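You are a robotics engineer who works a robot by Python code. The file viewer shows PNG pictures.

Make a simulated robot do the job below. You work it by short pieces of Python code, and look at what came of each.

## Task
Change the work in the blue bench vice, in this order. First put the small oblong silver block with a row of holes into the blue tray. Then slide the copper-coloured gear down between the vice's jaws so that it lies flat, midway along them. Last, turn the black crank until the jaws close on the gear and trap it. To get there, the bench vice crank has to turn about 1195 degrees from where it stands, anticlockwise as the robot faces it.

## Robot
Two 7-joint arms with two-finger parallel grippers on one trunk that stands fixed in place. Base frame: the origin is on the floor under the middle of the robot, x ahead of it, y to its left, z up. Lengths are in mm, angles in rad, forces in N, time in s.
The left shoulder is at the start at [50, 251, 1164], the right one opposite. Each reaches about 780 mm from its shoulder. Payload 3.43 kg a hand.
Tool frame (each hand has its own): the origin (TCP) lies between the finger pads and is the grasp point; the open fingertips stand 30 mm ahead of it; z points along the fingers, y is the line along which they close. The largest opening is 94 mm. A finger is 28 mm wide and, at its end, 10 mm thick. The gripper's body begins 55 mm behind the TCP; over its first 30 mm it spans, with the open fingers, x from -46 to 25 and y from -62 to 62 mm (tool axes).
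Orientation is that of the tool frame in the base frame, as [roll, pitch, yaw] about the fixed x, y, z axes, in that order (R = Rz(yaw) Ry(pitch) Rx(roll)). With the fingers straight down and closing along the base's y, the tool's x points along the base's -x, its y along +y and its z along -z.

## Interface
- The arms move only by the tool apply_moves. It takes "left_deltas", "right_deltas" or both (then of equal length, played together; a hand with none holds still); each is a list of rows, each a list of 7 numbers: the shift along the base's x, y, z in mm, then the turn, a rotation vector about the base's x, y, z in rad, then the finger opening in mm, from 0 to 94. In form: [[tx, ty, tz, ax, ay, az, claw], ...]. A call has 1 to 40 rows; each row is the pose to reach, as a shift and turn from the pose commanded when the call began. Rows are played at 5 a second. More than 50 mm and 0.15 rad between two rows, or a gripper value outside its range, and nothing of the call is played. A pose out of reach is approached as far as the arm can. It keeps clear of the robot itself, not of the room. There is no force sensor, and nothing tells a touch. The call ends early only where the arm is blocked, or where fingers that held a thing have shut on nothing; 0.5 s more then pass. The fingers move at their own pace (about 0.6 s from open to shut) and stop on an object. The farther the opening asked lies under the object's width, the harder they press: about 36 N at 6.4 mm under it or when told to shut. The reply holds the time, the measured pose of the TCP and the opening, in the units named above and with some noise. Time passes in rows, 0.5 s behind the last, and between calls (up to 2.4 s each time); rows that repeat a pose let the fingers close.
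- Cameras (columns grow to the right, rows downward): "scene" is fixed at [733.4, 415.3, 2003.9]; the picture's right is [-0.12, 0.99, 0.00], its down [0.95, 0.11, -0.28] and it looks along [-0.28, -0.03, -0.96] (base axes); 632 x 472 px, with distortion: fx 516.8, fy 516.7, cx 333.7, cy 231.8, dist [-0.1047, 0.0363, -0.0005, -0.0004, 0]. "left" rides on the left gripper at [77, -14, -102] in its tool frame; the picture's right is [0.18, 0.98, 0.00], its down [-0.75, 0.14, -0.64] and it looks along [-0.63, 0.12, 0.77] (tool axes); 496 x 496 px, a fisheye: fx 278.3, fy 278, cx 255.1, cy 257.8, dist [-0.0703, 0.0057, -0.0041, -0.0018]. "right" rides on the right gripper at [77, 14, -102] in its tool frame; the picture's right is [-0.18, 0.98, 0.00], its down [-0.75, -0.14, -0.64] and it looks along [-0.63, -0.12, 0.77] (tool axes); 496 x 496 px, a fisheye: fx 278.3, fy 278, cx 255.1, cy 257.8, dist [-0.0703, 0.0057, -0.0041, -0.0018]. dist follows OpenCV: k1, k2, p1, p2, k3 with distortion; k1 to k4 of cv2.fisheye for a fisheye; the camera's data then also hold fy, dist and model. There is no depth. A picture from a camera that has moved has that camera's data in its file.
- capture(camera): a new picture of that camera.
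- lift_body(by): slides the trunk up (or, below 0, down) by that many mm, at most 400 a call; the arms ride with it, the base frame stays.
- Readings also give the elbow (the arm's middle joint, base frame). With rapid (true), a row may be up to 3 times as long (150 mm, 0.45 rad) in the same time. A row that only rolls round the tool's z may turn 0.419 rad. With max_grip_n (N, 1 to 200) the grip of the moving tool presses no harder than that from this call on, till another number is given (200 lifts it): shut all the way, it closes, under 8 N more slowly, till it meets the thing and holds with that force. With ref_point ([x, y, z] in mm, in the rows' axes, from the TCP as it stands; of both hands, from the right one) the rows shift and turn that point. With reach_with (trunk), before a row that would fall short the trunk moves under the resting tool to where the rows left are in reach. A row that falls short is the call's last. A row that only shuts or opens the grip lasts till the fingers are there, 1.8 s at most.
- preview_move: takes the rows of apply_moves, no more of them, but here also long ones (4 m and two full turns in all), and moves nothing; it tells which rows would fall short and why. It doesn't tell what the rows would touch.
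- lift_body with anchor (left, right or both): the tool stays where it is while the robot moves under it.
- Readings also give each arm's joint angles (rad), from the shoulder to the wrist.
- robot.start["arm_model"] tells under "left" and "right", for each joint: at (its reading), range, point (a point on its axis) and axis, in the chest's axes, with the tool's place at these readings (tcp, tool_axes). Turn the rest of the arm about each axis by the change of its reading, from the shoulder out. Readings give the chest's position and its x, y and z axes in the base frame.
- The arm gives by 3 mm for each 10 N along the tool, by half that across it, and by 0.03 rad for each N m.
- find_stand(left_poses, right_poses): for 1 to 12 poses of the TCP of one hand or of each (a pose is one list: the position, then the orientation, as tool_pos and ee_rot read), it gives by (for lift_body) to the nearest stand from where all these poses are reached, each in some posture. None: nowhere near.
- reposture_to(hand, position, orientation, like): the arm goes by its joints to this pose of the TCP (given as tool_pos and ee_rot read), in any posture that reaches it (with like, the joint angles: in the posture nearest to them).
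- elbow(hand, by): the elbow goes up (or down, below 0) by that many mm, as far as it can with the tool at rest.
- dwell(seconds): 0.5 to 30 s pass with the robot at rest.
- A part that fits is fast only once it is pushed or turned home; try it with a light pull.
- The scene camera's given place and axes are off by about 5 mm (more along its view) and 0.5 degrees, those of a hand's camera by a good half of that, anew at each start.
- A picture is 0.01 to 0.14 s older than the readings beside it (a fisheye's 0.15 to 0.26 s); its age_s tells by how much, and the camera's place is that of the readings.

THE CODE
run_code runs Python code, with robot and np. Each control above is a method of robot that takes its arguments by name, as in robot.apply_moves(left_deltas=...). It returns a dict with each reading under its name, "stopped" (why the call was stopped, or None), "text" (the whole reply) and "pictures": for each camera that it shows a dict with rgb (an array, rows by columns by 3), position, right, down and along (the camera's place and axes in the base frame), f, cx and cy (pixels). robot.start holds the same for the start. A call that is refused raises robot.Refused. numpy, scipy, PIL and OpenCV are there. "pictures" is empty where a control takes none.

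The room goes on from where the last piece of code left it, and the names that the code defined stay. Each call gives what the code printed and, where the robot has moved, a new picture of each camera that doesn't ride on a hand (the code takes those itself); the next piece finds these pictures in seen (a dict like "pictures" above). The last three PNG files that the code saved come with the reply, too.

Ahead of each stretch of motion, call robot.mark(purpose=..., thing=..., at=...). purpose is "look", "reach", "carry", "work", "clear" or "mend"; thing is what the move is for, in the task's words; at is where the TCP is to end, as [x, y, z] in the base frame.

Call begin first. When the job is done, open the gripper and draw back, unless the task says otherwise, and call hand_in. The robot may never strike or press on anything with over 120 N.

Request:
begin()

```text
The code runs in /workdir/runs/start0.
clock: 0.0
left_tool_pos: [246.3, 319.6, 1210.3]
left_ee_rot: [-3.141, 0.003, -3.139]
left_grip_width: 93.9
left_joint angles: [0.295, 2.229, 0.346, 2.143, -0.667, 1.698, -2.487]
left_elbow: [13.9, 482.9, 1350.6]
right_tool_pos: [339.6, 34.3, 1204.9]
right_ee_rot: [3.14, 0.0, 3.141]
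right_grip_width: 94.2
right_joint angles: [2.04, 0.019, -1.318, 1.431, 2.021, -1.868, 1.541]
right_elbow: [312.4, -236.9, 1304.0]
trunk travel left (down, up): [-379.0, 53.0]
chest position: [-0.9, 0.4, 1164.3]
chest axes: [[1.0, 0.0, 0.0], [0.0, 1.0, 0.0], [0.0, 0.0, 1.0]]
at 0 s; pictures: scene
```

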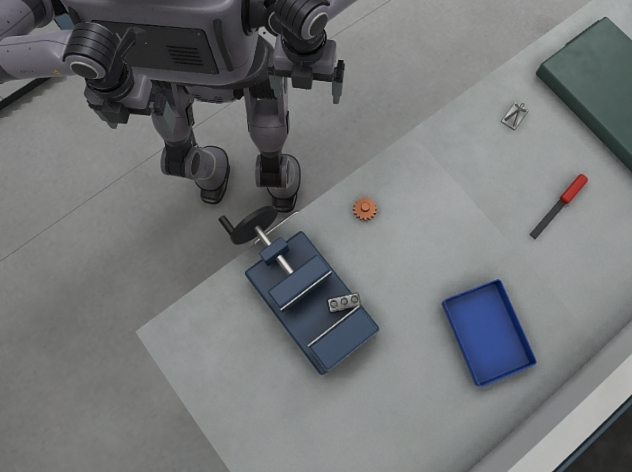

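```python
import numpy as np, cv2, json
from PIL import Image
s=robot.start
for k,v in s.items():
    if k not in('pictures',): print(k, v)
P={}
for c in ['scene','left','right']:
    r=robot.capture(camera=c)
    P[c]=r['pictures'][c]
    print({k:v for k,v in P[c].items() if k!='rgb'})
im=Image.fromarray(P['scene']['rgb'])
im.crop((200,170,420,390)).resize((1100,1100),Image.BICUBIC).save('a.png')
Image.fromarray(P['left']['rgb']).resize((992,992),Image.BICUBIC).save('l.png')
Image.fromarray(P['right']['rgb']).resize((992,992),Image.BICUBIC).save('r.png')
```

```text
stopped None
text clock: 0.0
left_tool_pos: [246.3, 319.6, 1210.3]
left_ee_rot: [-3.141, 0.003, -3.139]
left_grip_width: 93.9
left_joint angles: [0.295, 2.229, 0.346, 2.143, -0.667, 1.698, -2.487]
left_elbow: [13.9, 482.9, 1350.6]
right_tool_pos: [339.6, 34.3, 1204.9]
right_ee_rot: [3.14, 0.0, 3.141]
right_grip_width: 94.2
right_joint angles: [2.04, 0.019, -1.318, 1.431, 2.021, -1.868, 1.541]
right_elbow: [312.4, -236.9, 1304.0]
trunk travel left (down, up): [-379.0, 53.0]
chest position: [-0.9, 0.4, 1164.3]
chest axes: [[1.0, 0.0, 0.0], [0.0, 1.0, 0.0], [0.0, 0.0, 1.0]]
clock 0.0
left_tool_pos [246.3, 319.6, 1210.3]
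left_ee_rot [-3.141, 0.003, -3.139]
left_grip_width 93.9
left_joint angles [0.295, 2.229, 0.346, 2.143, -0.667, 1.698, -2.487]
left_elbow [13.9, 482.9, 1350.6]
right_tool_pos [339.6, 34.3, 1204.9]
right_ee_rot [3.14, 0.0, 3.141]
right_grip_width 94.2
right_joint angles [2.04, 0.019, -1.318, 1.431, 2.021, -1.868, 1.541]
right_elbow [312.4, -236.9, 1304.0]
trunk travel left (down, up) [-379.0, 53.0]
chest position [-0.9, 0.4, 1164.3]
chest axes [[1.0, 0.0, 0.0], [0.0, 1.0, 0.0], [0.0, 0.0, 1.0]]
arm_model {'left': {'at': [0.29461, 2.22931, 0.34592, 2.14326, -0.66724, 1.69821, -2.48727], 'range': [[-1.15192, 2.96706], [-0.40143, 2.56563], [-2.56563, 2.56563], [0.03491, 2.51327], [-2.86234, 2.86234], [-2.00713, 2.00713], [-3.00197, 3.00197]], 'point': [[50.0, 186.7, 0.0], [50.0, 251.1, 0.0], [34.1, 321.7, 52.3], [13.6, 482.3, 184.9], [92.1, 437.8, 212.3], [246.3, 319.8, 237.4], [246.3, 319.8, 182.4]], 'axis': [[0.0, -1.0, 0.0], [0.9569, 0.0, 0.2904], [0.1777, -0.7909, -0.5856], [0.5406, 0.5757, -0.6134], [-0.7875, 0.6029, -0.1282], [0.6078, 0.7941, 0.0004], [-0.0011, 0.0004, 1.0]], 'slides': [False, False, False, False, False, False, False], 'tcp': [246.5, 319.7, 47.4], 'tool_axes': [[-1.0, -0.001, -0.0011], [-0.001, 1.0, -0.0004], [0.0011, -0.0004, -1.0]]}, 'right': {'at': [2.04046, 0.0199, -1.31755, 1.43082, 2.02022, -1.86803, 1.5406], 'range': [[-1.15192, 2.96706], [-0.40143, 2.56563], [-2.56563, 2.56563], [0.03491, 2.51327], [-2.86234, 2.86234], [-2.00713, 2.00713], [-3.00197, 3.00197]], 'point': [[50.0, -186.7, 0.0], [50.0, -251.1, 0.0], [129.6, -252.9, 40.4], [313.4, -237.7, 139.3], [334.0, -152.7, 174.6], [339.7, 34.5, 232.0], [339.7, 34.5, 177.0]], 'axis': [[0.0, -1.0, 0.0], [0.4526, 0.0, -0.8917], [0.8916, -0.0198, 0.4525], [-0.4426, -0.2505, 0.861], [0.029, 0.9557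, 0.293], [0.9995, -0.0304, 0.0003], [0.0003, 0.0001, -1.0]], 'slides': [False, False, False, False, False, False, False], 'tcp': [339.7, 34.5, 42.0], 'tool_axes': [[-1.0, 0.0002, -0.0003], [0.0002, 1.0, 0.0001], [0.0003, 0.0001, -1.0]]}}
{'position': array([ 733.4,  415.3, 2003.9]), 'right': array([-0.1187,  0.9929,  0.    ]), 'down': array([ 0.9539,  0.114 , -0.2775]), 'along': array([-0.2755, -0.0329, -0.9607]), 'f': 516.8, 'cx': 333.7, 'cy': 231.8, 'fy': 516.7, 'dist': array([-0.1047,  0.0363, -0.0005, -0.0004,  0.    ]), 'model': 'radial', 'age_s': 0.036}
{'position': array([ 168.2,  304.9, 1314.3]), 'right': array([-1.839e-01,  9.829e-01, -2.000e-04]), 'down': array([0.7526, 0.1408, 0.6431]), 'along': array([ 0.6322,  0.1181, -0.7657]), 'f': 278.3, 'cx': 255.1, 'cy': 257.8, 'fy': 278.0, 'dist': array([-0.0703,  0.0057, -0.0041, -0.0018]), 'model': 'fisheye', 'age_s': 0.201}
{'position': array([ 263.2,   49. , 1306.1]), 'right': array([1.834e-01, 9.831e-01, 1.000e-04]), 'down': array([ 0.7536, -0.1407,  0.6421]), 'along': array([ 0.6312, -0.1177, -0.7666]), 'f': 278.3, 'cx': 255.1, 'cy': 257.8, 'fy': 278.0, 'dist': array([-0.0703,  0.0057, -0.0041, -0.0018]), 'model': 'fisheye', 'age_s': 0.234}
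at 0 s; pictures: a.png, l.png, r.png
```

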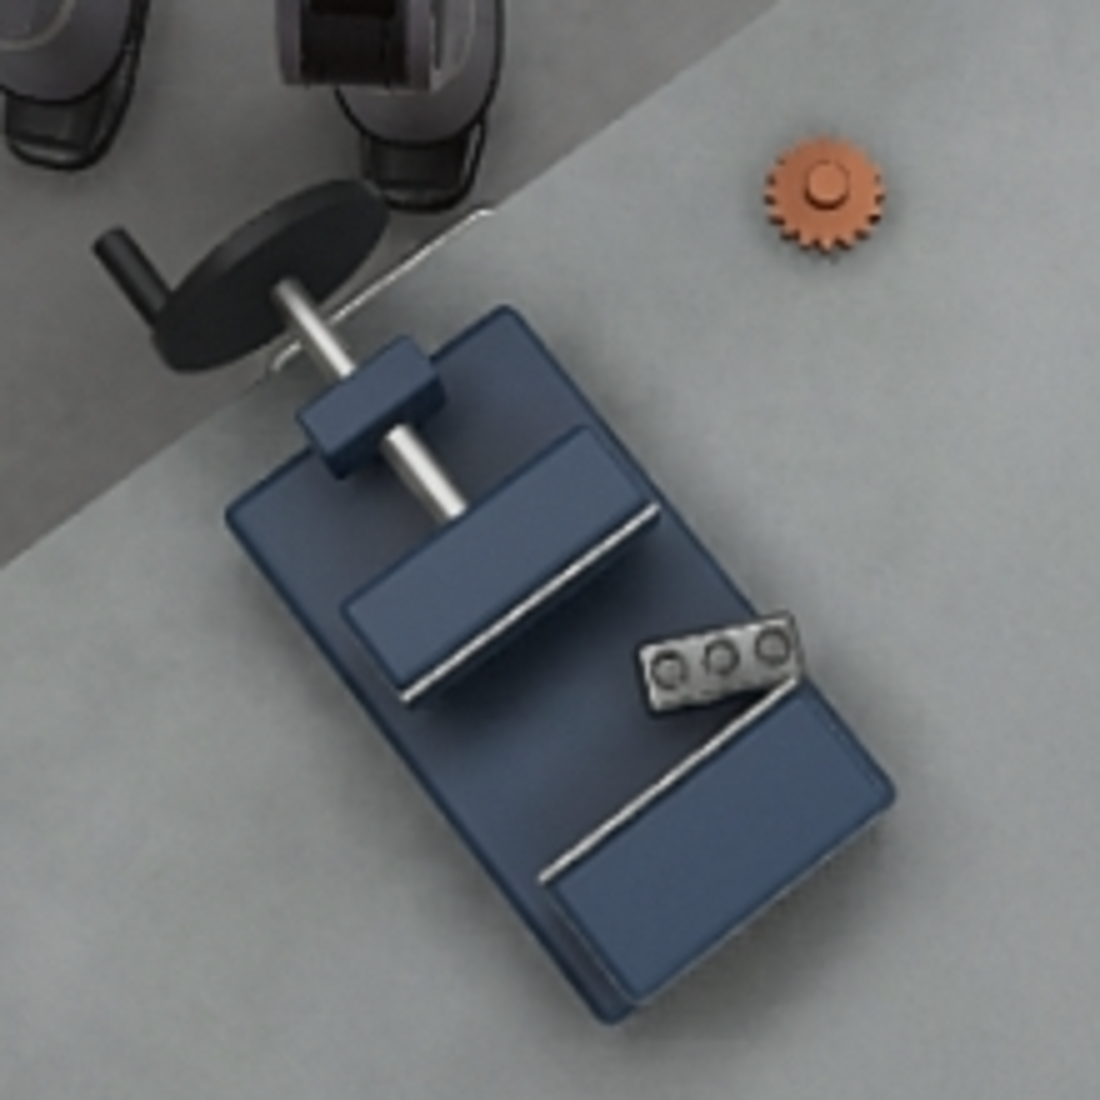

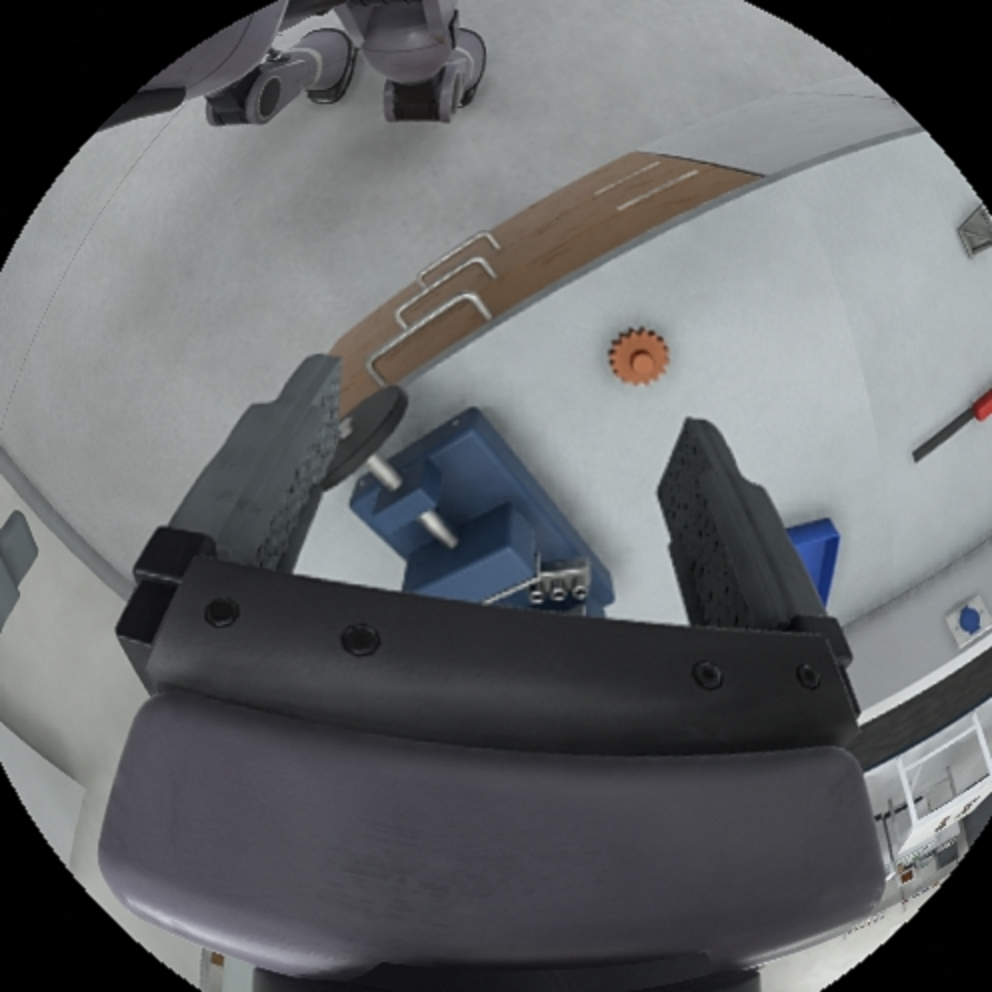

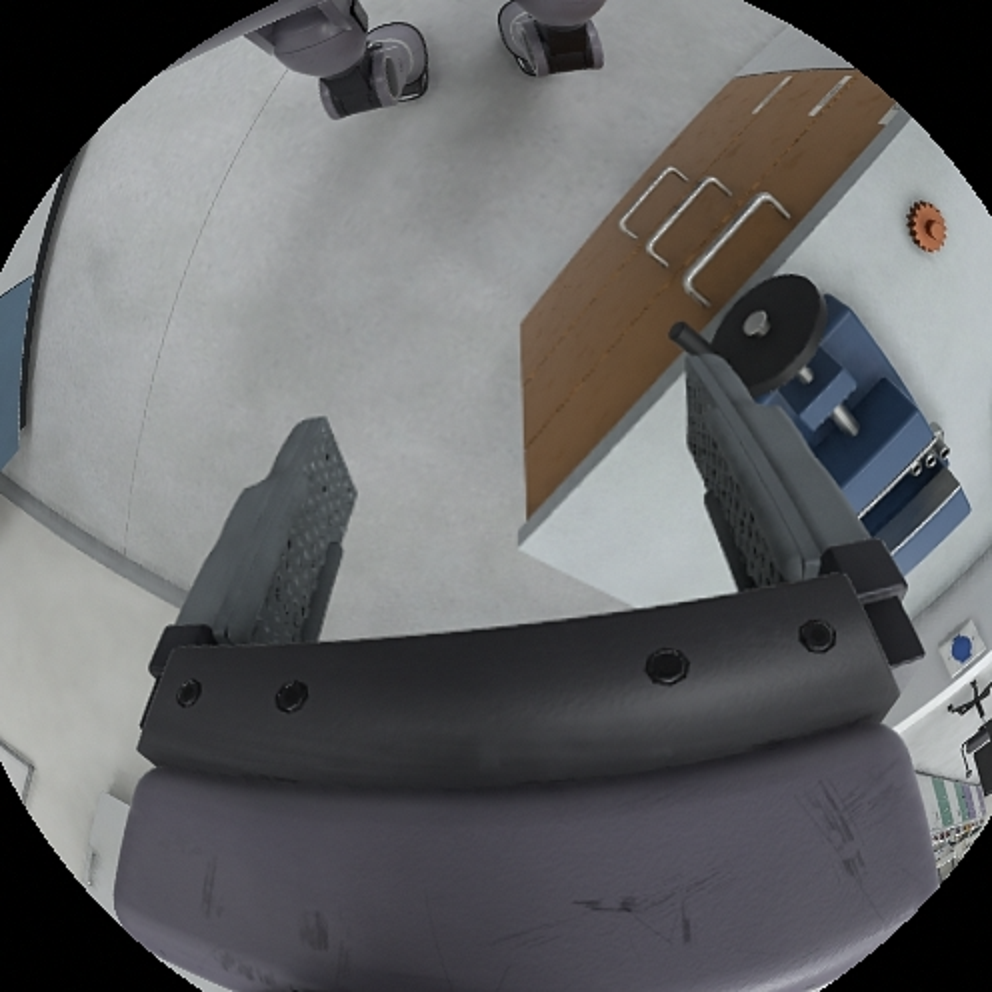

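```python
from scipy.spatial.transform import Rotation as Rot
from scipy.optimize import least_squares
from PIL import ImageDraw
def KD(p): return np.array([[p['f'],0,p['cx']],[0,p['fy'],p['cy']],[0,0,1.]]), np.array(p['dist'],float)
def Rm(p):
    M=np.array([p['right'],p['down'],p['along']],float)
    U,_,Vt=np.linalg.svd(M); return U@Vt
def ray(p,uv):
    K,D=KD(p); a=np.array(uv,float).reshape(1,1,2)
    if p['model']=='fisheye': n=cv2.fisheye.undistortPoints(a,K,D[:4])
    else: n=cv2.undistortPoints(a,K,D)
    d=Rm(p).T@np.array([n[0,0,0],n[0,0,1],1.]); return np.array(p['position'],float), d/np.linalg.norm(d)
def proj(p,X):
    X=np.atleast_2d(np.array(X,float)); K,D=KD(p)
    c=(X-p['position'])@Rm(p).T
    if p['model']=='fisheye':
        r=np.hypot(c[:,0],c[:,1]); th=np.arctan2(r,c[:,2])
        td=th*(1+D[0]*th**2+D[1]*th**4+D[2]*th**6+D[3]*th**8)
        return np.c_[K[0,0]*td*c[:,0]/np.maximum(r,1e-9)+K[0,2],K[1,1]*td*c[:,1]/np.maximum(r,1e-9)+K[1,2]]
    return cv2.projectPoints(c.reshape(-1,1,3),np.zeros(3),np.zeros(3),K,D)[0].reshape(-1,2)
def tri(obs):
    A=np.zeros((3,3));b=np.zeros(3)
    for p,uv in obs:
        o,d=ray(p,uv);M=np.eye(3)-np.outer(d,d);A+=M;b+=M@o
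    X=np.linalg.solve(A,b)
    r=least_squares(lambda X:np.concatenate([proj(p,X)[0]-uv for p,uv in obs]),X)
    return r.x.round(1), r.fun.round(1)
def onz(p,uv,z):
    o,d=ray(p,uv);return o+d*(z-o[2])/d[2]
def cap(c,n=6):
    ps=[robot.capture(camera=c)['pictures'][c] for i in range(n)]
    q=dict(ps[-1]); q['rgb']=np.mean([p['rgb'] for p in ps],0).round().astype(np.uint8)
    for k in('position','right','down','along'): q[k]=np.mean([p[k] for p in ps],0)
    return q
def zoom(p,box,name,sc=None,gamma=1,pts=None,lines=None,grid=10):
    x0,y0,x1,y1=box
    sc=sc or int(1100/max(x1-x0,y1-y0))
    a=(255*(p['rgb']/255.)**gamma).astype(np.uint8)
    im=Image.fromarray(a).crop(box).resize(((x1-x0)*sc,(y1-y0)*sc),Image.BICUBIC)
    d=ImageDraw.Draw(im)
    T=lambda u,v:((u-x0+.5)*sc,(v-y0+.5)*sc)
    for u in range(-(-x0//grid)*grid,x1,grid):
        X,_=T(u,0); d.line([X,0,X,8],fill='yellow'); d.text((X+2,8),str(u),fill='yellow')
    for v in range(-(-y0//grid)*grid,y1,grid):
        _,Y=T(0,v); d.line([0,Y,8,Y],fill='yellow'); d.text((10,Y-4),str(v),fill='yellow')
    if pts is not None:
        for u,v in proj(p,pts):
            X,Y=T(u,v); d.ellipse([X-2,Y-2,X+2,Y+2],fill='red')
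    for L in lines or []:
        d.line([T(u,v) for u,v in proj(p,L)],fill='lime',width=1)
    im.save(name); print(name,box,sc)
    return lambda X,Y:(X/sc+x0-.5,Y/sc+y0-.5)
S0=cap('scene');L0=cap('left');R0=cap('right')
fs=zoom(S0,(210,190,390,380),'a.png',sc=6,gamma=.7)
fl=zoom(L0,(150,150,350,320),'l.png',sc=6,gamma=.7)
fr=zoom(R0,(320,90,496,290),'r.png',sc=6,gamma=.7)
print(robot.capture(camera='scene')['text'])
```

```text
a.png (210, 190, 390, 380) 6
l.png (150, 150, 350, 320) 6
r.png (320, 90, 496, 290) 6
taken
at 0 s; pictures: a.png, l.png, r.png
```

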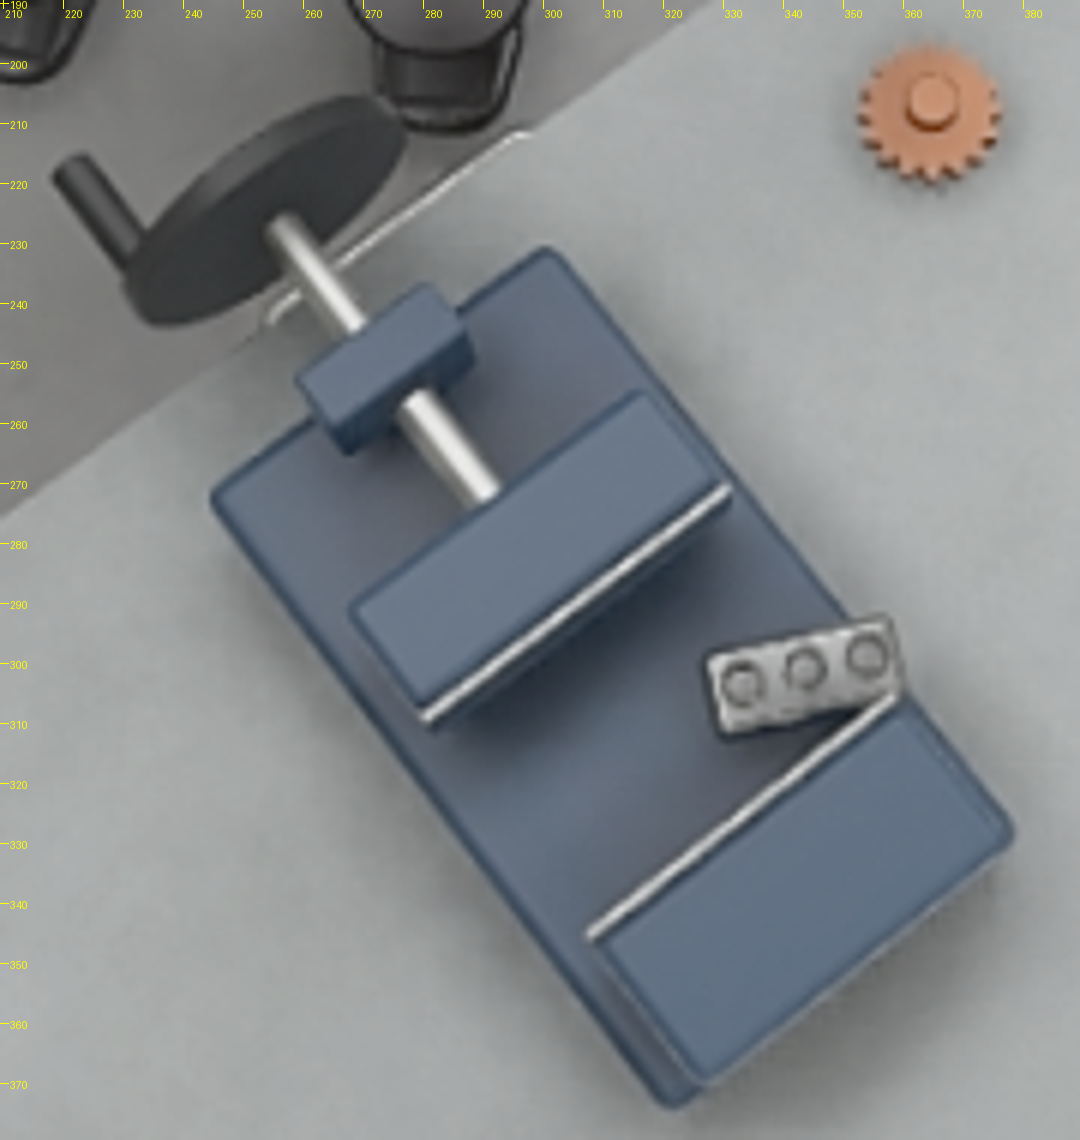

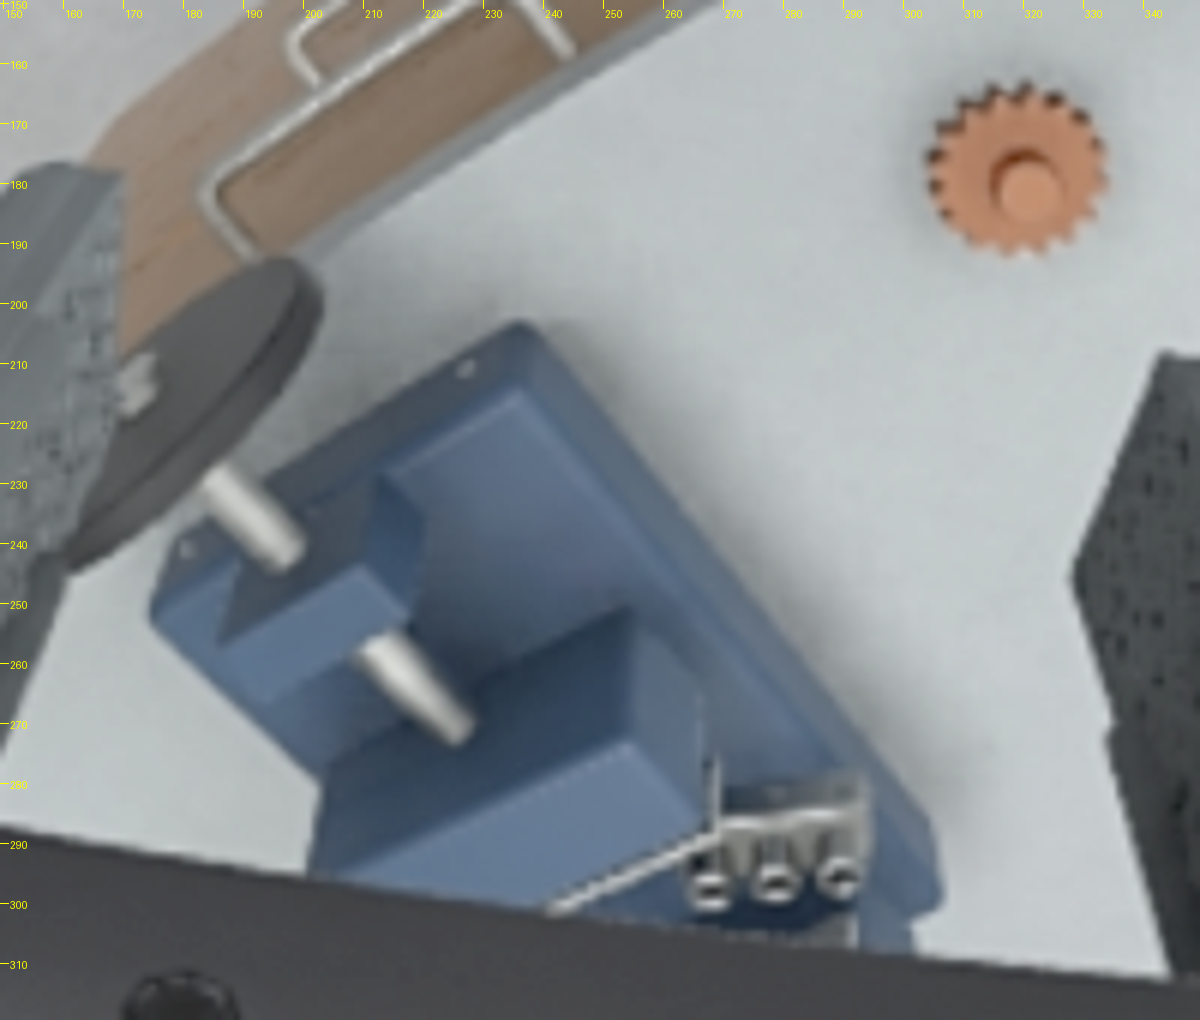

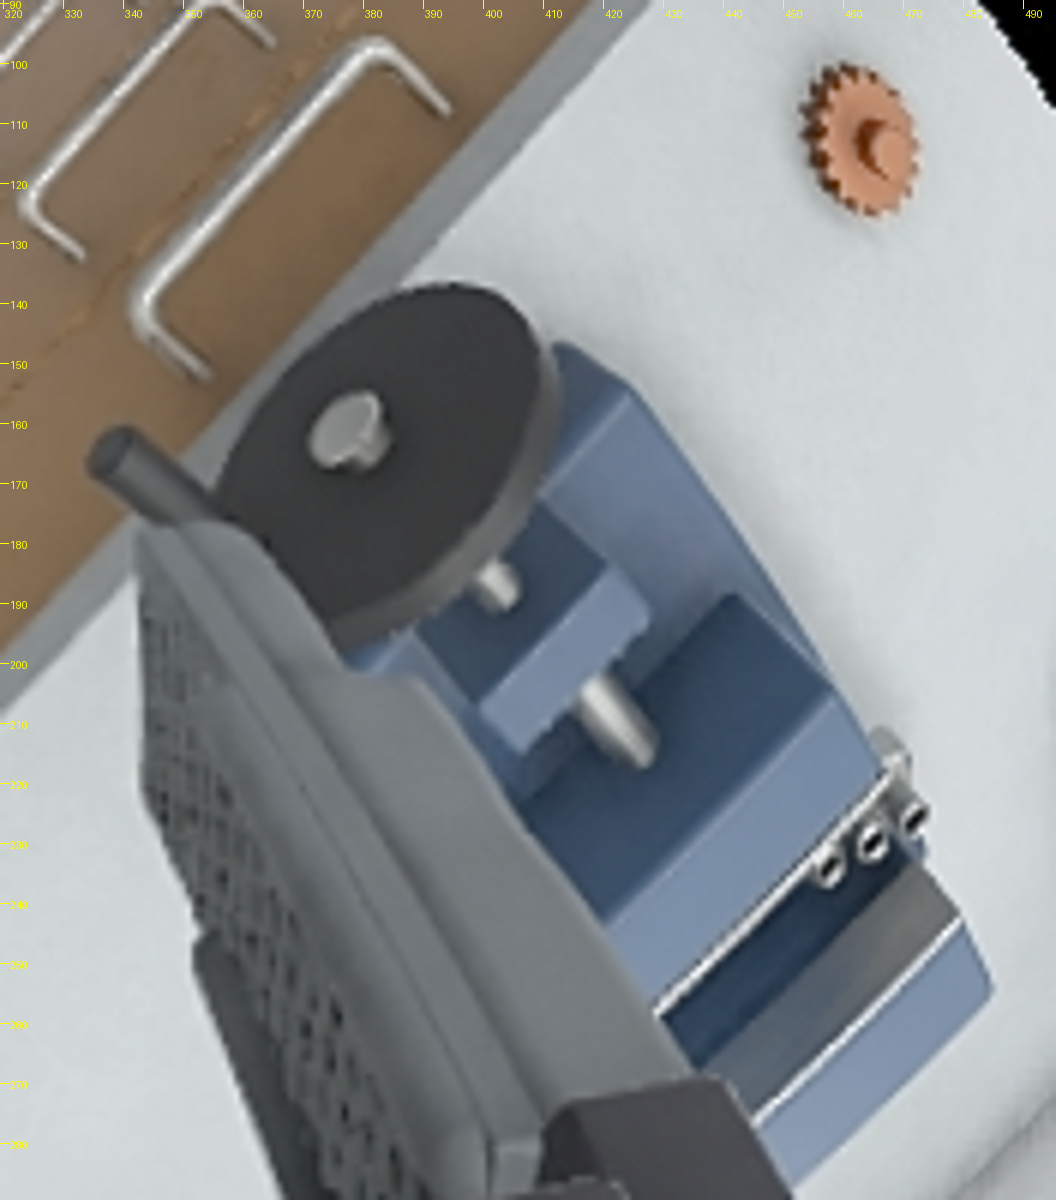

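```python
F={
'gear_hub_top':((932,97),(1030,192),(893,150)),
'gear_top_c':((930,111),(1019,173),(867,141)),
'tube1':((742,683),(709,889),(828,868)),
'tube2':((805,668),(775,882),(872,842)),
'tube3':((868,655),(840,876),(912,817)),
'mj_back_L':((641,391),(627,742),(835,692)),
'mj_front_L':((730,487),(718,833),(884,778)),
'mj_front_R':((425,720),None,None),
'fj_front_L':((893,696),None,(960,918)),
'bed_near_L':((548,247),(518,390),(627,388)),
'brg_near_L':((425,283),(361,566),(610,563)),
'brg_near_R':((294,377),(214,647),(477,706)),
'brg_far_L':((455,321),(408,614),(651,615)),
'brg_far_R':((324,415),(262,702),(521,754)),
'handle_end':((70,168),None,(112,452)),
'base_bot_nearL':(None,(521,320),(562,341)),
}
G={}
for k,(a,b,c) in F.items():
    obs=[(p,np.array(f(*u))) for p,f,u in((S0,fs,a),(L0,fl,b),(R0,fr,c)) if u is not None]
    if len(obs)>1:
        G[k],res=tri(obs);print(k,G[k],res)
```

```text
gear_hub_top [336.2 447.8 883.3] [ 3.5 -1.8 -2.2  0.4 -1.   0.8]
gear_top_c [337.  447.9 868.3] [ 3.4 -1.7 -2.2  0.5 -1.   0.6]
tube1 [577.4 403.2 941.7] [ 3.7 -1.5 -1.9  0.9 -2.4  0.5]
tube2 [569.5 424.  941.6] [ 3.6 -1.6 -2.   0.6 -2.3  0.7]
tube3 [562.4 444.8 941.1] [ 3.5 -1.6 -2.   0.3 -2.   1. ]
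mj_back_L [486.1 358.7 972.6] [ 4.3 -1.6 -2.1  0.6 -2.   0.6]
mj_front_L [517.2 391.5 973.4] [ 3.5 -1.  -2.3  0.7 -1.4  0. ]
fj_front_L [581.3 450.1 976.3] [ 1.7 -1.5 -2.4  1.4]
bed_near_L [419.8 314.1 902.8] [ 4.4 -1.2 -2.2  0.5 -1.5  0.6]
brg_near_L [451.9 278.4 953.4] [ 4.8 -1.4 -2.   0.4 -2.   1. ]
brg_near_R [491.7 237.7 952.9] [ 4.8 -1.1 -1.8  1.4 -2.5  0.2]
brg_far_L [465.4 292.3 956.7] [ 5.3 -1.2 -2.6  1.1 -2.2  0.2]
brg_far_R [505.6 252.  957.9] [ 5.3 -0.8 -2.7  1.1 -2.1  0.2]
handle_end [419.3 139.  937.1] [ 3.7 -1.8 -2.2  1.9]
base_bot_nearL [417.3 316.3 863.1] [ 0.   0.2 -0.1 -0.2]
at 0 s; pictures: none, as the robot has not moved
```

```python
ft=zoom(S0,(430,270,550,395),'a.png',sc=8,gamma=.7)
fb=zoom(S0,(310,275,380,335),'b.png',sc=16,gamma=.8,grid=5)
fl2=zoom(L0,(370,90,496,340),'l.png',sc=4,gamma=.7)
for uv in [(443,302),(499,280),(536,362),(478,386),(490,332)]:
    print(uv,onz(S0,uv,890).round(),onz(S0,uv,860).round())
```

```text
a.png (430, 270, 550, 395) 8
b.png (310, 275, 380, 335) 16
l.png (370, 90, 496, 340) 4
(443, 302) [543. 632. 890.] [538. 638. 860.]
(499, 280) [481. 753. 890.] [474. 762. 860.]
(536, 362) [650. 841. 890.] [648. 852. 860.]
(478, 386) [713. 718. 890.] [712. 726. 860.]
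(490, 332) [597. 738. 890.] [593. 747. 860.]
at 0 s; pictures: a.png, b.png, l.png
```

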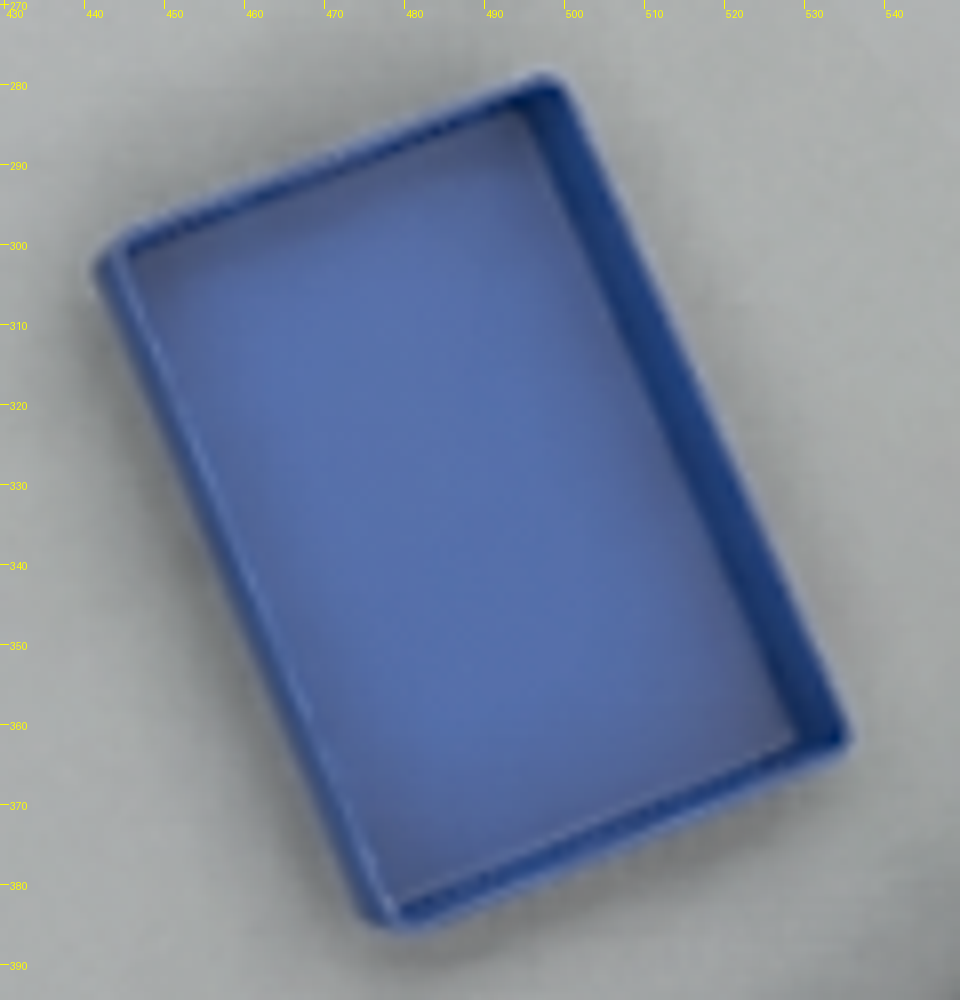

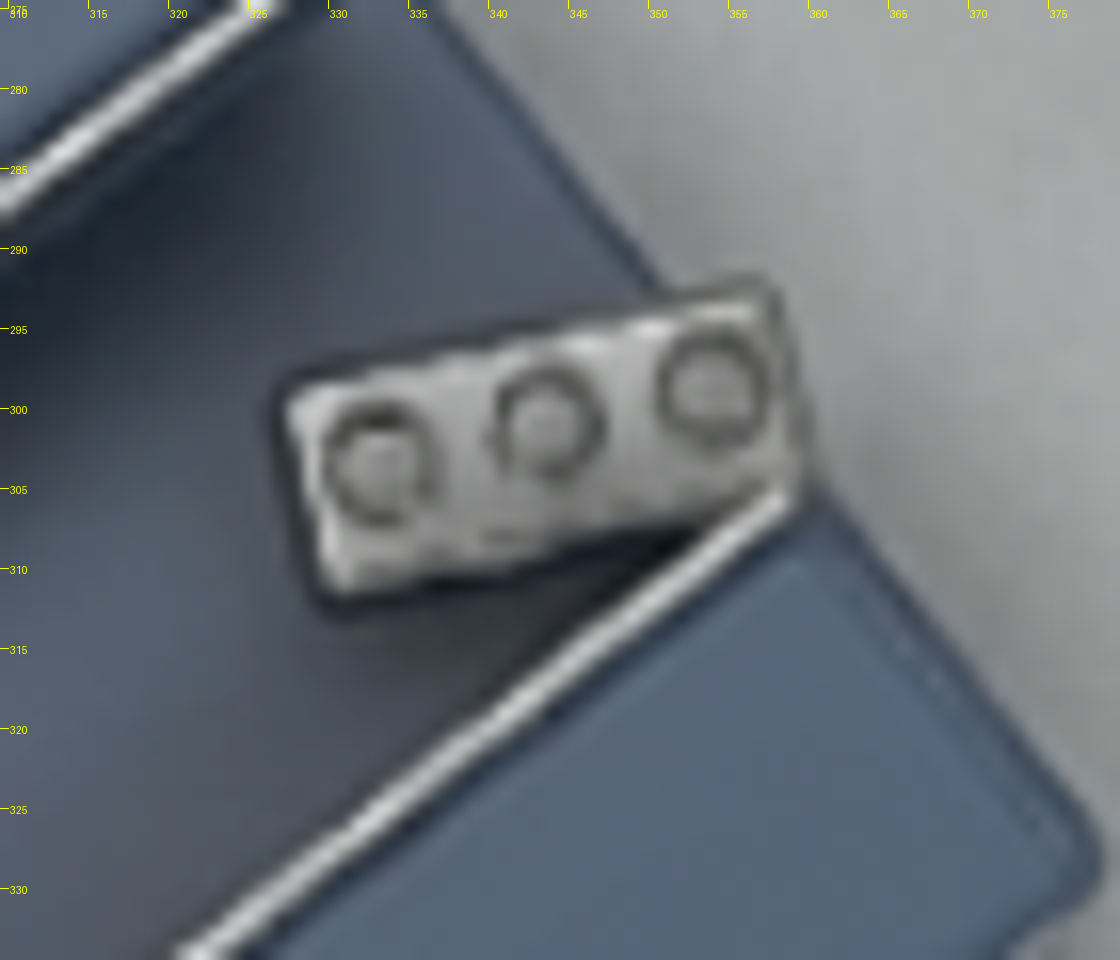

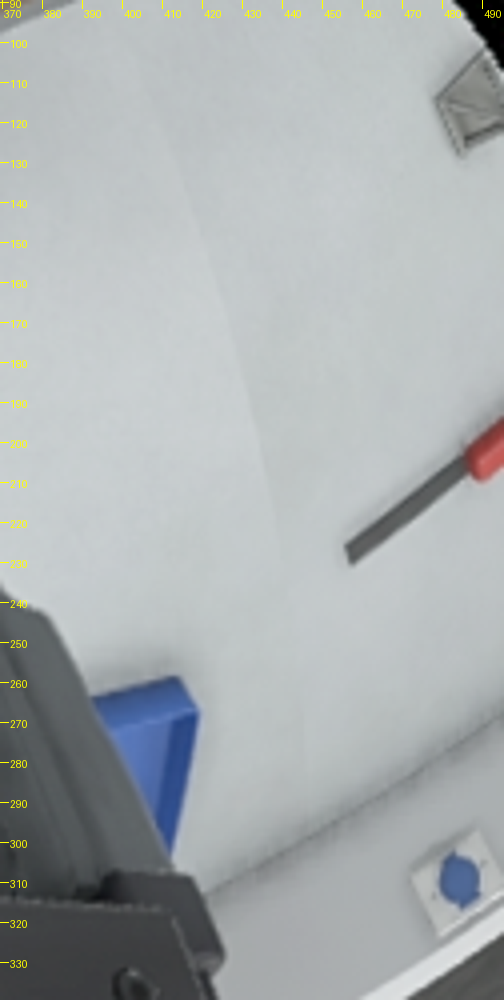

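```python
def corr(p,d):
    q=dict(p);M=Rm(p)
    q['position']=np.array(p['position'])+M.T@d[:3]
    M2=Rot.from_rotvec(d[3:6]).as_matrix()@M
    q['right'],q['down'],q['along']=M2
    return q
PICS={'S0':(S0,'scene'),'L0':(L0,'left'),'R0':(R0,'right')}
OBS=[]
for k,t in F.items():
    for n,f,u in zip(('S0','L0','R0'),(fs,fl,fr),t):
        if u is not None: OBS.append((k,n,np.array(f(*u)),.5))
def add(k,n,uv,s=.5): OBS.append((k,n,np.array(uv,float),s))
add('fj_front_R','S0',fs(587,934)); add('mj_back_R','S0',fs(348,609))
add('bed_near_R','S0',fs(208,495)); add('bed_far_R','S0',fs(672,1112),.8); add('bed_far_L','S0',fs(1018,836),.8); add('bed_far_L','L0',fl(946,908),.8)
add('bed_near_R','L0',fl(148,613),.8)
add('tray_NL','S0',ft(553,72),.7); add('tray_NL','L0',fl2(200,711),.7)
add('tab_corner','R0',(259.2,273),.7); add('tab_corner','S0',(135.5,331),.7)
add('file_tip','L0',fl2(347,555),.7); add('file_tip','S0',(532,236.5),.7)
par=dict(ox=600,oy=400,th=.8,zj=973,wj=65,gap=87,mjt=45,zb=903,bn=-205,bf=55,wb=75,zg=955,g0=-205,g1=-185,wg=28,zt=860)
def vm(P):
    u=np.array([np.cos(P['th']),np.sin(P['th']),0]);v=np.array([-u[1],u[0],0]);o=np.array([P['ox'],P['oy'],0])
    W=lambda a,b,z:o+a*u+b*v+[0,0,z]
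    M={}
    for s,sg in(('L',1),('R',-1)):
        M['fj_front_'+s]=W(0,sg*P['wj'],P['zj']);M['mj_front_'+s]=W(-P['gap'],sg*P['wj'],P['zj']);M['mj_back_'+s]=W(-P['gap']-P['mjt'],sg*P['wj'],P['zj'])
        M['bed_near_'+s]=W(P['bn'],sg*P['wb'],P['zb']);M['bed_far_'+s]=W(P['bf'],sg*P['wb'],P['zb'])
        M['brg_near_'+s]=W(P['g0'],sg*P['wg'],P['zg']);M['brg_far_'+s]=W(P['g1'],sg*P['wg'],P['zg'])
    M['base_bot_nearL']=W(P['bn'],P['wb'],P['zt'])
    return M,W,u,v,o
def BA(verbose=True):
    global par,CORR,X,W,U,V,O,toV,PC
    free=sorted({o[0] for o in OBS}-set(vm(par)[0]))
    x0=[list(par.values()),np.zeros(18)]
    for k in free: x0.append(tri([(PICS[n][0],uv) for kk,n,uv,s in OBS if kk==k])[0])
    hp=[n for n in PICS if PICS[n][1]!='scene']
    x0.append(np.zeros(6*len(hp)))
    x0=np.concatenate(x0);n0=len(par)
    sig=np.r_[3,3,6,[.006]*3,[1.7,1.7,3],[.0035]*3,[1.7,1.7,3],[.0035]*3]
    sp=np.tile(np.r_[[.4]*3,[.001]*3],len(hp))
    def un(x):
        P=dict(zip(par,x[:n0]));C=dict(zip(('scene','left','right'),x[n0:n0+18].reshape(3,6)))
        M=vm(P)[0];M.update(zip(free,x[n0+18:n0+18+3*len(free)].reshape(-1,3)))
        E=dict(zip(hp,x[-6*len(hp):].reshape(-1,6)))
        return P,C,M,{n:corr(p,C[c]+E.get(n,0)) for n,(p,c) in PICS.items()}
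    def f(x):
        P,C,M,Q=un(x)
        return np.concatenate([(proj(Q[n],M[k])[0]-uv)/s for k,n,uv,s in OBS]+[x[n0:n0+18]/sig,x[-6*len(hp):]/sp])
    r=least_squares(f,x0,loss='soft_l1',x_scale='jac')
    par,CORR,X,PC=un(r.x);_,W,U,V,O=vm(par)
    toV=lambda p:np.array([(p-O)@U,(p-O)@V,p[2]])
    sd=np.sqrt(np.diag(np.linalg.pinv(r.jac.T@r.jac,1e-15)))
    print({k:(round(float(v),3),round(float(e),3)) for (k,v),e in zip(par.items(),sd)})
    for c in CORR: print(c,CORR[c].round(4))
    for k in free: print(k,X[k].round(1),toV(X[k]).round(1))
    for i,o in enumerate(OBS):
        e=r.fun[2*i:2*i+2]*o[3]
        if np.abs(e).max()>1: print('  res',o[0],o[1],e.round(1))
np.set_printoptions(suppress=True,linewidth=160)
BA()
```

```text
{'ox': (626.274, 3.5), 'oy': (413.213, 2.455), 'th': (0.78, 0.004), 'zj': (971.356, 3.739), 'wj': (63.058, 0.629), 'gap': (89.23, 1.274), 'mjt': (46.118, 1.075), 'zb': (899.997, 4.325), 'bn': (-214.475, 1.654), 'bf': (60.751, 1.546), 'wb': (76.613, 0.7), 'zg': (953.024, 3.809), 'g0': (-217.324, 1.738), 'g1': (-196.005, 1.707), 'wg': (28.548, 0.421), 'zt': (858.138, 4.755)}
scene [ 1.0459  0.2334  1.9891 -0.0013 -0.0104  0.0016]
left [-0.0255  0.4362 -2.0936  0.0004  0.0003  0.0022]
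right [-0.2804 -0.2763  1.6292 -0.0005  0.0025 -0.0008]
file_tip [356.9 852.6 857.4] [117.5 501.8 857.4]
gear_hub_top [336.4 453.4 877.5] [-177.8  232.4  877.5]
gear_top_c [337.1 453.5 862.3] [-177.2  232.   862.3]
handle_end [419.8 142.9 929.2] [-336.9  -47.   929.2]
tab_corner [681.5 -21.8 851.6] [-266.6 -348.1  851.6]
tray_NL [474.  765.7 890.8] [139.6 357.7 890.8]
tube1 [578.  407.9 939.7] [-38.1  30.1 939.7]
tube2 [570.2 428.9 939.5] [-28.8  50.6 939.5]
tube3 [563.2 449.9 938.9] [-19.1  70.4 938.9]
  res brg_near_R L0 [-0.1  1.1]
  res brg_far_R S0 [0.8 1.1]
at 0 s; pictures: none, as the robot has not moved
```

```python
AM=robot.start['arm_model']
def fk(h,q,cz=1164.3,full=False):
    m=AM[h];T=np.eye(4);pts=[]
    for i in range(7):
        a=np.array(m['axis'][i]);a=a/np.linalg.norm(a);p=np.array(m['point'][i])
        pts.append(T[:3,:3]@p+T[:3,3]+[0,0,cz])
        R=Rot.from_rotvec(a*(q[i]-m['at'][i])).as_matrix();A=np.eye(4);A[:3,:3]=R;A[:3,3]=p-R@p;T=T@A
    p=T[:3,:3]@m['tcp']+T[:3,3]+[0,0,cz];R=T[:3,:3]@np.array(m['tool_axes']).T
    return (p,R,pts) if full else (p,R)
q=np.array(AM['left']['at']);
for e in(.035,.15,.3,.45):
    q[3]=e;pts=fk('left',q,full=True)[2];print(e,np.linalg.norm(pts[5]-pts[1]))
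Rdown=np.diag([-1.,1,-1])
def Rt(az,t): return Rot.from_euler('z',az,degrees=True).as_matrix()@Rot.from_euler('y',-t,degrees=True).as_matrix()@Rdown
def pose(p,R): return list(map(float,np.r_[p,Rot.from_matrix(R).as_euler('xyz')]))
TC=[onz(PC['S0'],ft(*u),889) for u in[(112,243),(556,68),(858,750),(395,937)]]
print(np.round(TC))
ta=(TC[3]-TC[0]+TC[2]-TC[1]);ta/=np.linalg.norm(ta);tb=np.array([-ta[1],ta[0],0]);print(np.degrees(np.arctan2(ta[1],ta[0])))
for a,b in[(40,66),(50,66)]:
  for az in(28,36):
    for t in(25,30,35,40):
        tip=TC[0]+a*ta+b*tb;tip[2]=870;R=Rt(az,t);p=tip-30*R[:,2]
        r=robot.find_stand(left_poses=[pose(p,R)])
        w=p-190*R[:,2]
        print(a,b,az,t,round(np.hypot(w[0]-50,w[1]-251)),round(w[2]),r['text'][:150] if isinstance(r,dict) else r)
```

```text
0.035 586.1504411431667
0.15 586.8973914044096
0.3 584.9575490758942
0.45 579.7297620948489
[[535. 646. 889.]
 [473. 767. 889.]
 [650. 856. 889.]
 [711. 733. 889.]]
26.655564310970377
40 66 28 25 592 1069 by: None
40 66 28 30 576 1061 by: None
40 66 28 35 561 1050 by: None
40 66 28 40 546 1039 by: -100.0
40 66 36 25 589 1069 by: None
40 66 36 30 572 1061 by: None
40 66 36 35 556 1050 by: -100.0
40 66 36 40 541 1039 by: -100.0
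50 66 28 25 602 1069 by: None
50 66 28 30 586 1061 by: None
50 66 28 35 570 1050 by: None
50 66 28 40 556 1039 by: -100.0
50 66 36 25 599 1069 by: None
50 66 36 30 582 1061 by: None
50 66 36 35 566 1050 by: None
50 66 36 40 551 1039 by: -100.0
at 0 s; pictures: scene
```

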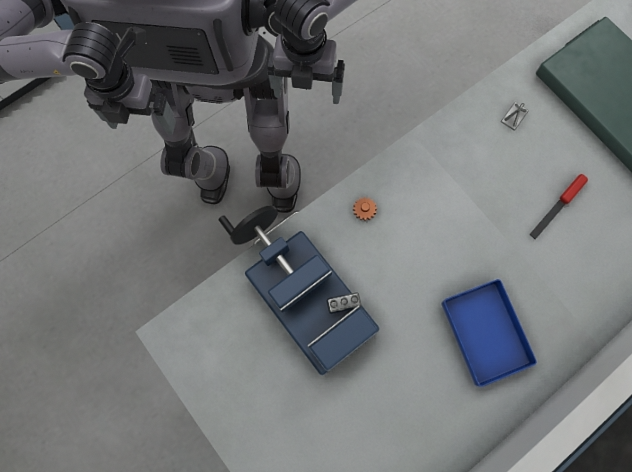

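```python
CMD={h:(np.array(robot.start[h+'_tool_pos'],float),Rot.from_euler('xyz',robot.start[h+'_ee_rot']).as_matrix()) for h in('left','right')}
def row(h,p,R,g):
    p0,R0=CMD[h]; return list(map(float,np.r_[p-p0,Rot.from_matrix(R@R0.T).as_rotvec(),g]))
for a,b,az,t in[(40,66,30,25),(40,66,30,28),(40,66,30,31),(40,66,30,34),(40,66,30,37)]:
        tip=TC[0]+a*ta+b*tb;tip[2]=970;R=Rt(az,t);p=tip-30*R[:,2]
        w=p-190*R[:,2]
        r=robot.preview_move(left_deltas=[row('left',np.array([520,410,1100.]),Rt(20,25),82),row('left',p,R,82)])
        print(a,b,az,t,round(np.linalg.norm(w-[50,251,1164])),r['text'])
```

```text
40 66 30 25 591 left hand would fall short: row 2 (row 2: joint 1, 7 at its end (1 is at the shoulder); short by 48.0 mm and 0.017 rad; no clear posture reaches the last pose from here; it does with the tool turned by [0.471, -0.157, 0.157] rad about the base axes; with reach_with the robot looks for a place from which the rows are in reach)
40 66 30 28 581 left hand would fall short: row 2 (row 2: joint 1, 7 at its end (1 is at the shoulder); short by 37.0 mm and 0.017 rad; another posture of the arm reaches the last pose; with reach_with the robot looks for a place from which the rows are in reach)
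40 66 30 31 572 left hand would fall short: row 2 (row 2: joint 1, 7 at its end (1 is at the shoulder); short by 25.0 mm and 0.017 rad; another posture of the arm reaches the last pose; with reach_with the robot looks for a place from which the rows are in reach)
40 66 30 34 563 left hand would fall short: row 2 (row 2: joint 1, 7 at its end (1 is at the shoulder); short by 13.0 mm and 0.0 rad; another posture of the arm reaches the last pose; with reach_with the robot looks for a place from which the rows are in reach)
40 66 30 37 554 every row is in reach
at 0 s; pictures: scene
```

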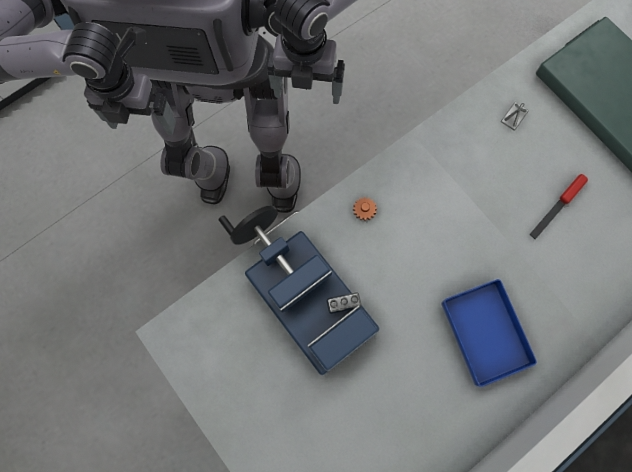

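```python
def ik(h,p,R,q0,cz=1164.3,wq=.3,qc=None,mar=.06):
    rg=np.array(AM[h]['range']);qc=q0 if qc is None else qc
    def f(q):
        pp,RR=fk(h,q,cz);return np.r_[pp-p,200*Rot.from_matrix(RR@R.T).as_rotvec(),wq*(q-qc)]
    r=least_squares(f,np.clip(q0,rg[:,0]+mar+1e-4,rg[:,1]-mar-1e-4),bounds=(rg[:,0]+mar,rg[:,1]-mar),max_nfev=60)
    return r.x,np.linalg.norm(r.fun[:6])
def margin(h,q):
    rg=np.array(AM[h]['range']);return np.minimum(q-rg[:,0],rg[:,1]-q)
rng=np.random.default_rng(0)
def fam(h,p,R,cz,n=30):
    rg=np.array(AM[h]['range']);out=[]
    for i in range(n):
        q,e=ik(h,p,R,rng.uniform(rg[:,0],rg[:,1]),cz,wq=.05)
        if e<.5: out.append(q)
    out.sort(key=lambda q:(q[5]>0,q[2]))
    for q in out: print(q.round(2),'elbow',fk(h,q,cz,True)[2][3].round(),'m',margin(h,q).min().round(2))
R=Rt(20,25);p=np.array([570,429,910.])-150*R[:,2];print(p)
fam('left',p,R,1164.3)
print('tray')
tip=TC[0]+40*ta+66*tb;tip[2]=870;R=Rt(30,31);fam('left',tip-30*R[:,2],R,1070)
```

```text
[ 510.4303107   407.31840623 1045.94616806]
[ 1.09  1.05 -0.75  1.73  1.05 -1.7   0.81] elbow [ 200.  502. 1103.] m 0.3
[ 1.04  1.02 -0.67  1.73  1.01 -1.74  0.78] elbow [ 203.  497. 1093.] m 0.27
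[ 0.85  0.78 -0.29  1.73  0.74 -1.95  0.6 ] elbow [ 224.  457. 1036.] m 0.06
[-0.59  2.32  0.34  1.73  1.77 -0.85  0.95] elbow [ 181.  465. 1326.] m 0.25
[-0.73  2.15  0.62  1.73  1.59 -1.05  0.97] elbow [ 177.  494. 1281.] m 0.42
[-1.09  2.    1.14  1.73  1.41 -1.28  0.96] elbow [ 179.  514. 1222.] m 0.06
[ 2.25 -0.34  2.28  1.73 -1.83 -0.8  -0.87] elbow [ 280.  166. 1334.] m 0.06
[ 2.4  -0.19  2.51  1.73 -2.11 -0.6  -0.74] elbow [ 261.  207. 1371.] m 0.06
[ 1.65  1.17 -1.5   1.73 -1.86  1.44 -2.22] elbow [ 184.  517. 1177.] m 0.56
[ 1.3   1.12 -1.04  1.73 -1.99  1.59 -2.28] elbow [ 192.  512. 1135.] m 0.41
[ 1.2   1.09 -0.9   1.73 -2.03  1.64 -2.3 ] elbow [ 195.  508. 1121.] m 0.36
[ 1.13  1.06 -0.8   1.73 -2.07  1.68 -2.32] elbow [ 198.  504. 1109.] m 0.33
[-0.73  2.15  0.61  1.73 -1.54  1.04 -2.17] elbow [ 178.  493. 1283.] m 0.41
[ 1.17 -0.34  0.86  1.73  2.24  1.83  2.48] elbow [ 318.  166. 1064.] m 0.06
[ 2.25 -0.34  2.28  1.73  1.31  0.8   2.27] elbow [ 280.  166. 1334.] m 0.06
[ 2.29 -0.31  2.34  1.73  1.25  0.75  2.29] elbow [ 275.  175. 1344.] m 0.09
[ 2.31 -0.29  2.36  1.73  1.22  0.72  2.3 ] elbow [ 273.  179. 1348.] m 0.11
[ 2.31 -0.29  2.37  1.73  1.22  0.72  2.3 ] elbow [ 273.  180. 1349.] m 0.11
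tray
[ 1.83  1.05 -2.33  0.59  2.11 -0.86 -0.04] elbow [ 209.  502. 1098.] m 0.24
[ 1.72  1.09 -2.    0.59  1.86 -0.92 -0.  ] elbow [ 205.  506. 1084.] m 0.56
[ 1.56  1.1  -1.61  0.59  1.6  -1.    0.02] elbow [ 202.  508. 1067.] m 0.56
[ 1.37  1.09 -1.15  0.59  1.31 -1.09  0.  ] elbow [ 203.  506. 1047.] m 0.56
[ 1.26  1.05 -0.83  0.59  1.11 -1.15 -0.02] elbow [ 207.  502. 1033.] m 0.56
[ 1.22  1.03 -0.7   0.59  1.02 -1.18 -0.04] elbow [ 210.  499. 1027.] m 0.56
[ 1.12  0.9  -0.15  0.59  0.59 -1.28 -0.14] elbow [ 226.  483. 1006.] m 0.56
[ 1.14  0.75  0.34  0.59  0.12 -1.33 -0.3 ] elbow [251. 459. 998.] m 0.56
[ 1.62  0.53  1.77  0.59 -1.45 -1.05 -0.69] elbow [ 297.  418. 1079.] m 0.56
[ 1.62  0.53  1.77  0.59 -1.45 -1.04 -0.69] elbow [ 297.  418. 1079.] m 0.56
[ 1.77  0.58  2.13  0.59 -1.9  -0.91 -0.67] elbow [ 288.  427. 1106.] m 0.43
[1.48 0.52 1.42 0.59 2.09 1.17 2.5 ] elbow [ 297.  417. 1051.] m 0.5
[1.52 0.52 1.52 0.59 1.98 1.13 2.48] elbow [ 298.  417. 1059.] m 0.52
[1.57 0.52 1.64 0.59 1.84 1.09 2.47] elbow [ 298.  417. 1069.] m 0.54
[1.68 0.54 1.91 0.59 1.52 0.99 2.45] elbow [ 295.  421. 1090.] m 0.55
[1.82 0.61 2.3  0.59 1.03 0.86 2.5 ] elbow [ 281.  434. 1115.] m 0.27
[1.84 0.63 2.36 0.59 0.95 0.84 2.52] elbow [ 278.  437. 1119.] m 0.21
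[1.88 0.67 2.51 0.59 0.74 0.8  2.57] elbow [ 271.  444. 1124.] m 0.06
at 0 s; pictures: none, as the robot has not moved
```

```python
for dz in(110,150,190):
  for a,b,az,t in[(42,66,34,30),(42,66,34,33),(46,62,40,30),(46,62,40,32)]:
        tip=TC[0]+a*ta+b*tb;tip[2]=870+dz;R=Rt(az,t);p=tip-30*R[:,2]
        w=p-190*R[:,2]
        r=robot.preview_move(left_deltas=[row('left',np.array([558,425,937.+dz]),Rt(20,25),82),row('left',np.array([520,410,1030.+dz]),Rt(20,25),82),row('left',p-70*R[:,2],R,82),row('left',p,R,82)])
        print(dz,a,b,az,t,round(np.hypot(w[0]-50,w[1]-251)),r['text'][:140])
Rc=Rt(np.degrees(par['th']),90)
for dz in (0,150):
    rows=[row('right',W(-390,-47,930+dz),Rc,40)]+[row('right',W(-325,-50*np.cos(a),930+dz+50*np.sin(a)),Rc,40) for a in np.radians(np.arange(0,721,30))]
    print(dz,robot.preview_move(right_deltas=rows)['text'])
q=np.array(AM['right']['at'])
for s_ in np.linspace(0,1,6):
    p=CMD['right'][0]-[0,0,150];p=p+s_*(W(-390,-47,930)-p)
    q,e=ik('right',p,Rt(45*s_,90*s_),q,1014);print(q.round(2),round(e,2),fk('right',q,1014,True)[2][3].round())
```

```text
110 42 66 34 30 575 left hand would fall short: row 4 (row 4: joint 1, 7 at its end (1 is at the shoulder); short by 21.0 mm and 0.0 rad; another posture of the
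110 42 66 34 33 565 every row is in reach
110 46 62 40 30 576 left hand would fall short: row 4 (row 4: joint 1, 7 at its end (1 is at the shoulder); short by 5.0 mm and 0.0 rad; another posture of the 
110 46 62 40 32 569 every row is in reach
150 42 66 34 30 575 left hand would fall short: row 4 (row 4: joint 1, 7 at its end (1 is at the shoulder); short by 22.0 mm and 0.0 rad; another posture of the
150 42 66 34 33 565 every row is in reach
150 46 62 40 30 576 every row is in reach
150 46 62 40 32 569 every row is in reach
190 42 66 34 30 575 left hand would fall short: row 4 (row 4: joint 7 at its end (1 is at the shoulder); short by 47.0 mm and 0.0 rad; another posture of the ar
190 42 66 34 33 565 left hand would fall short: row 4 (row 4: joint 1, 7 at its end (1 is at the shoulder); short by 6.0 mm and 0.0 rad; another posture of the 
190 46 62 40 30 576 every row is in reach
190 46 62 40 32 569 every row is in reach
0 every row is in reach
150 every row is in reach
[ 2.04  0.02 -1.32  1.43  2.02 -1.87  1.54] 0.0 [ 314. -238. 1153.]
[ 2.05  0.04 -1.37  1.66  1.76 -1.71  1.51] 0.0 [ 312. -243. 1156.]
[ 2.04  0.07 -1.44  1.9   1.44 -1.55  1.55] 0.0 [ 315. -253. 1151.]
[ 1.98  0.1  -1.57  2.11  0.99 -1.42  1.67] 0.0 [ 323. -262. 1133.]
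[ 1.85  0.13 -1.76  2.22  0.4  -1.35  1.8 ] 0.0 [ 337. -270. 1092.]
[ 1.68  0.15 -1.97  2.17 -0.26 -1.26  1.96] 0.0 [ 346. -278. 1038.]
at 0 s; pictures: scene
```

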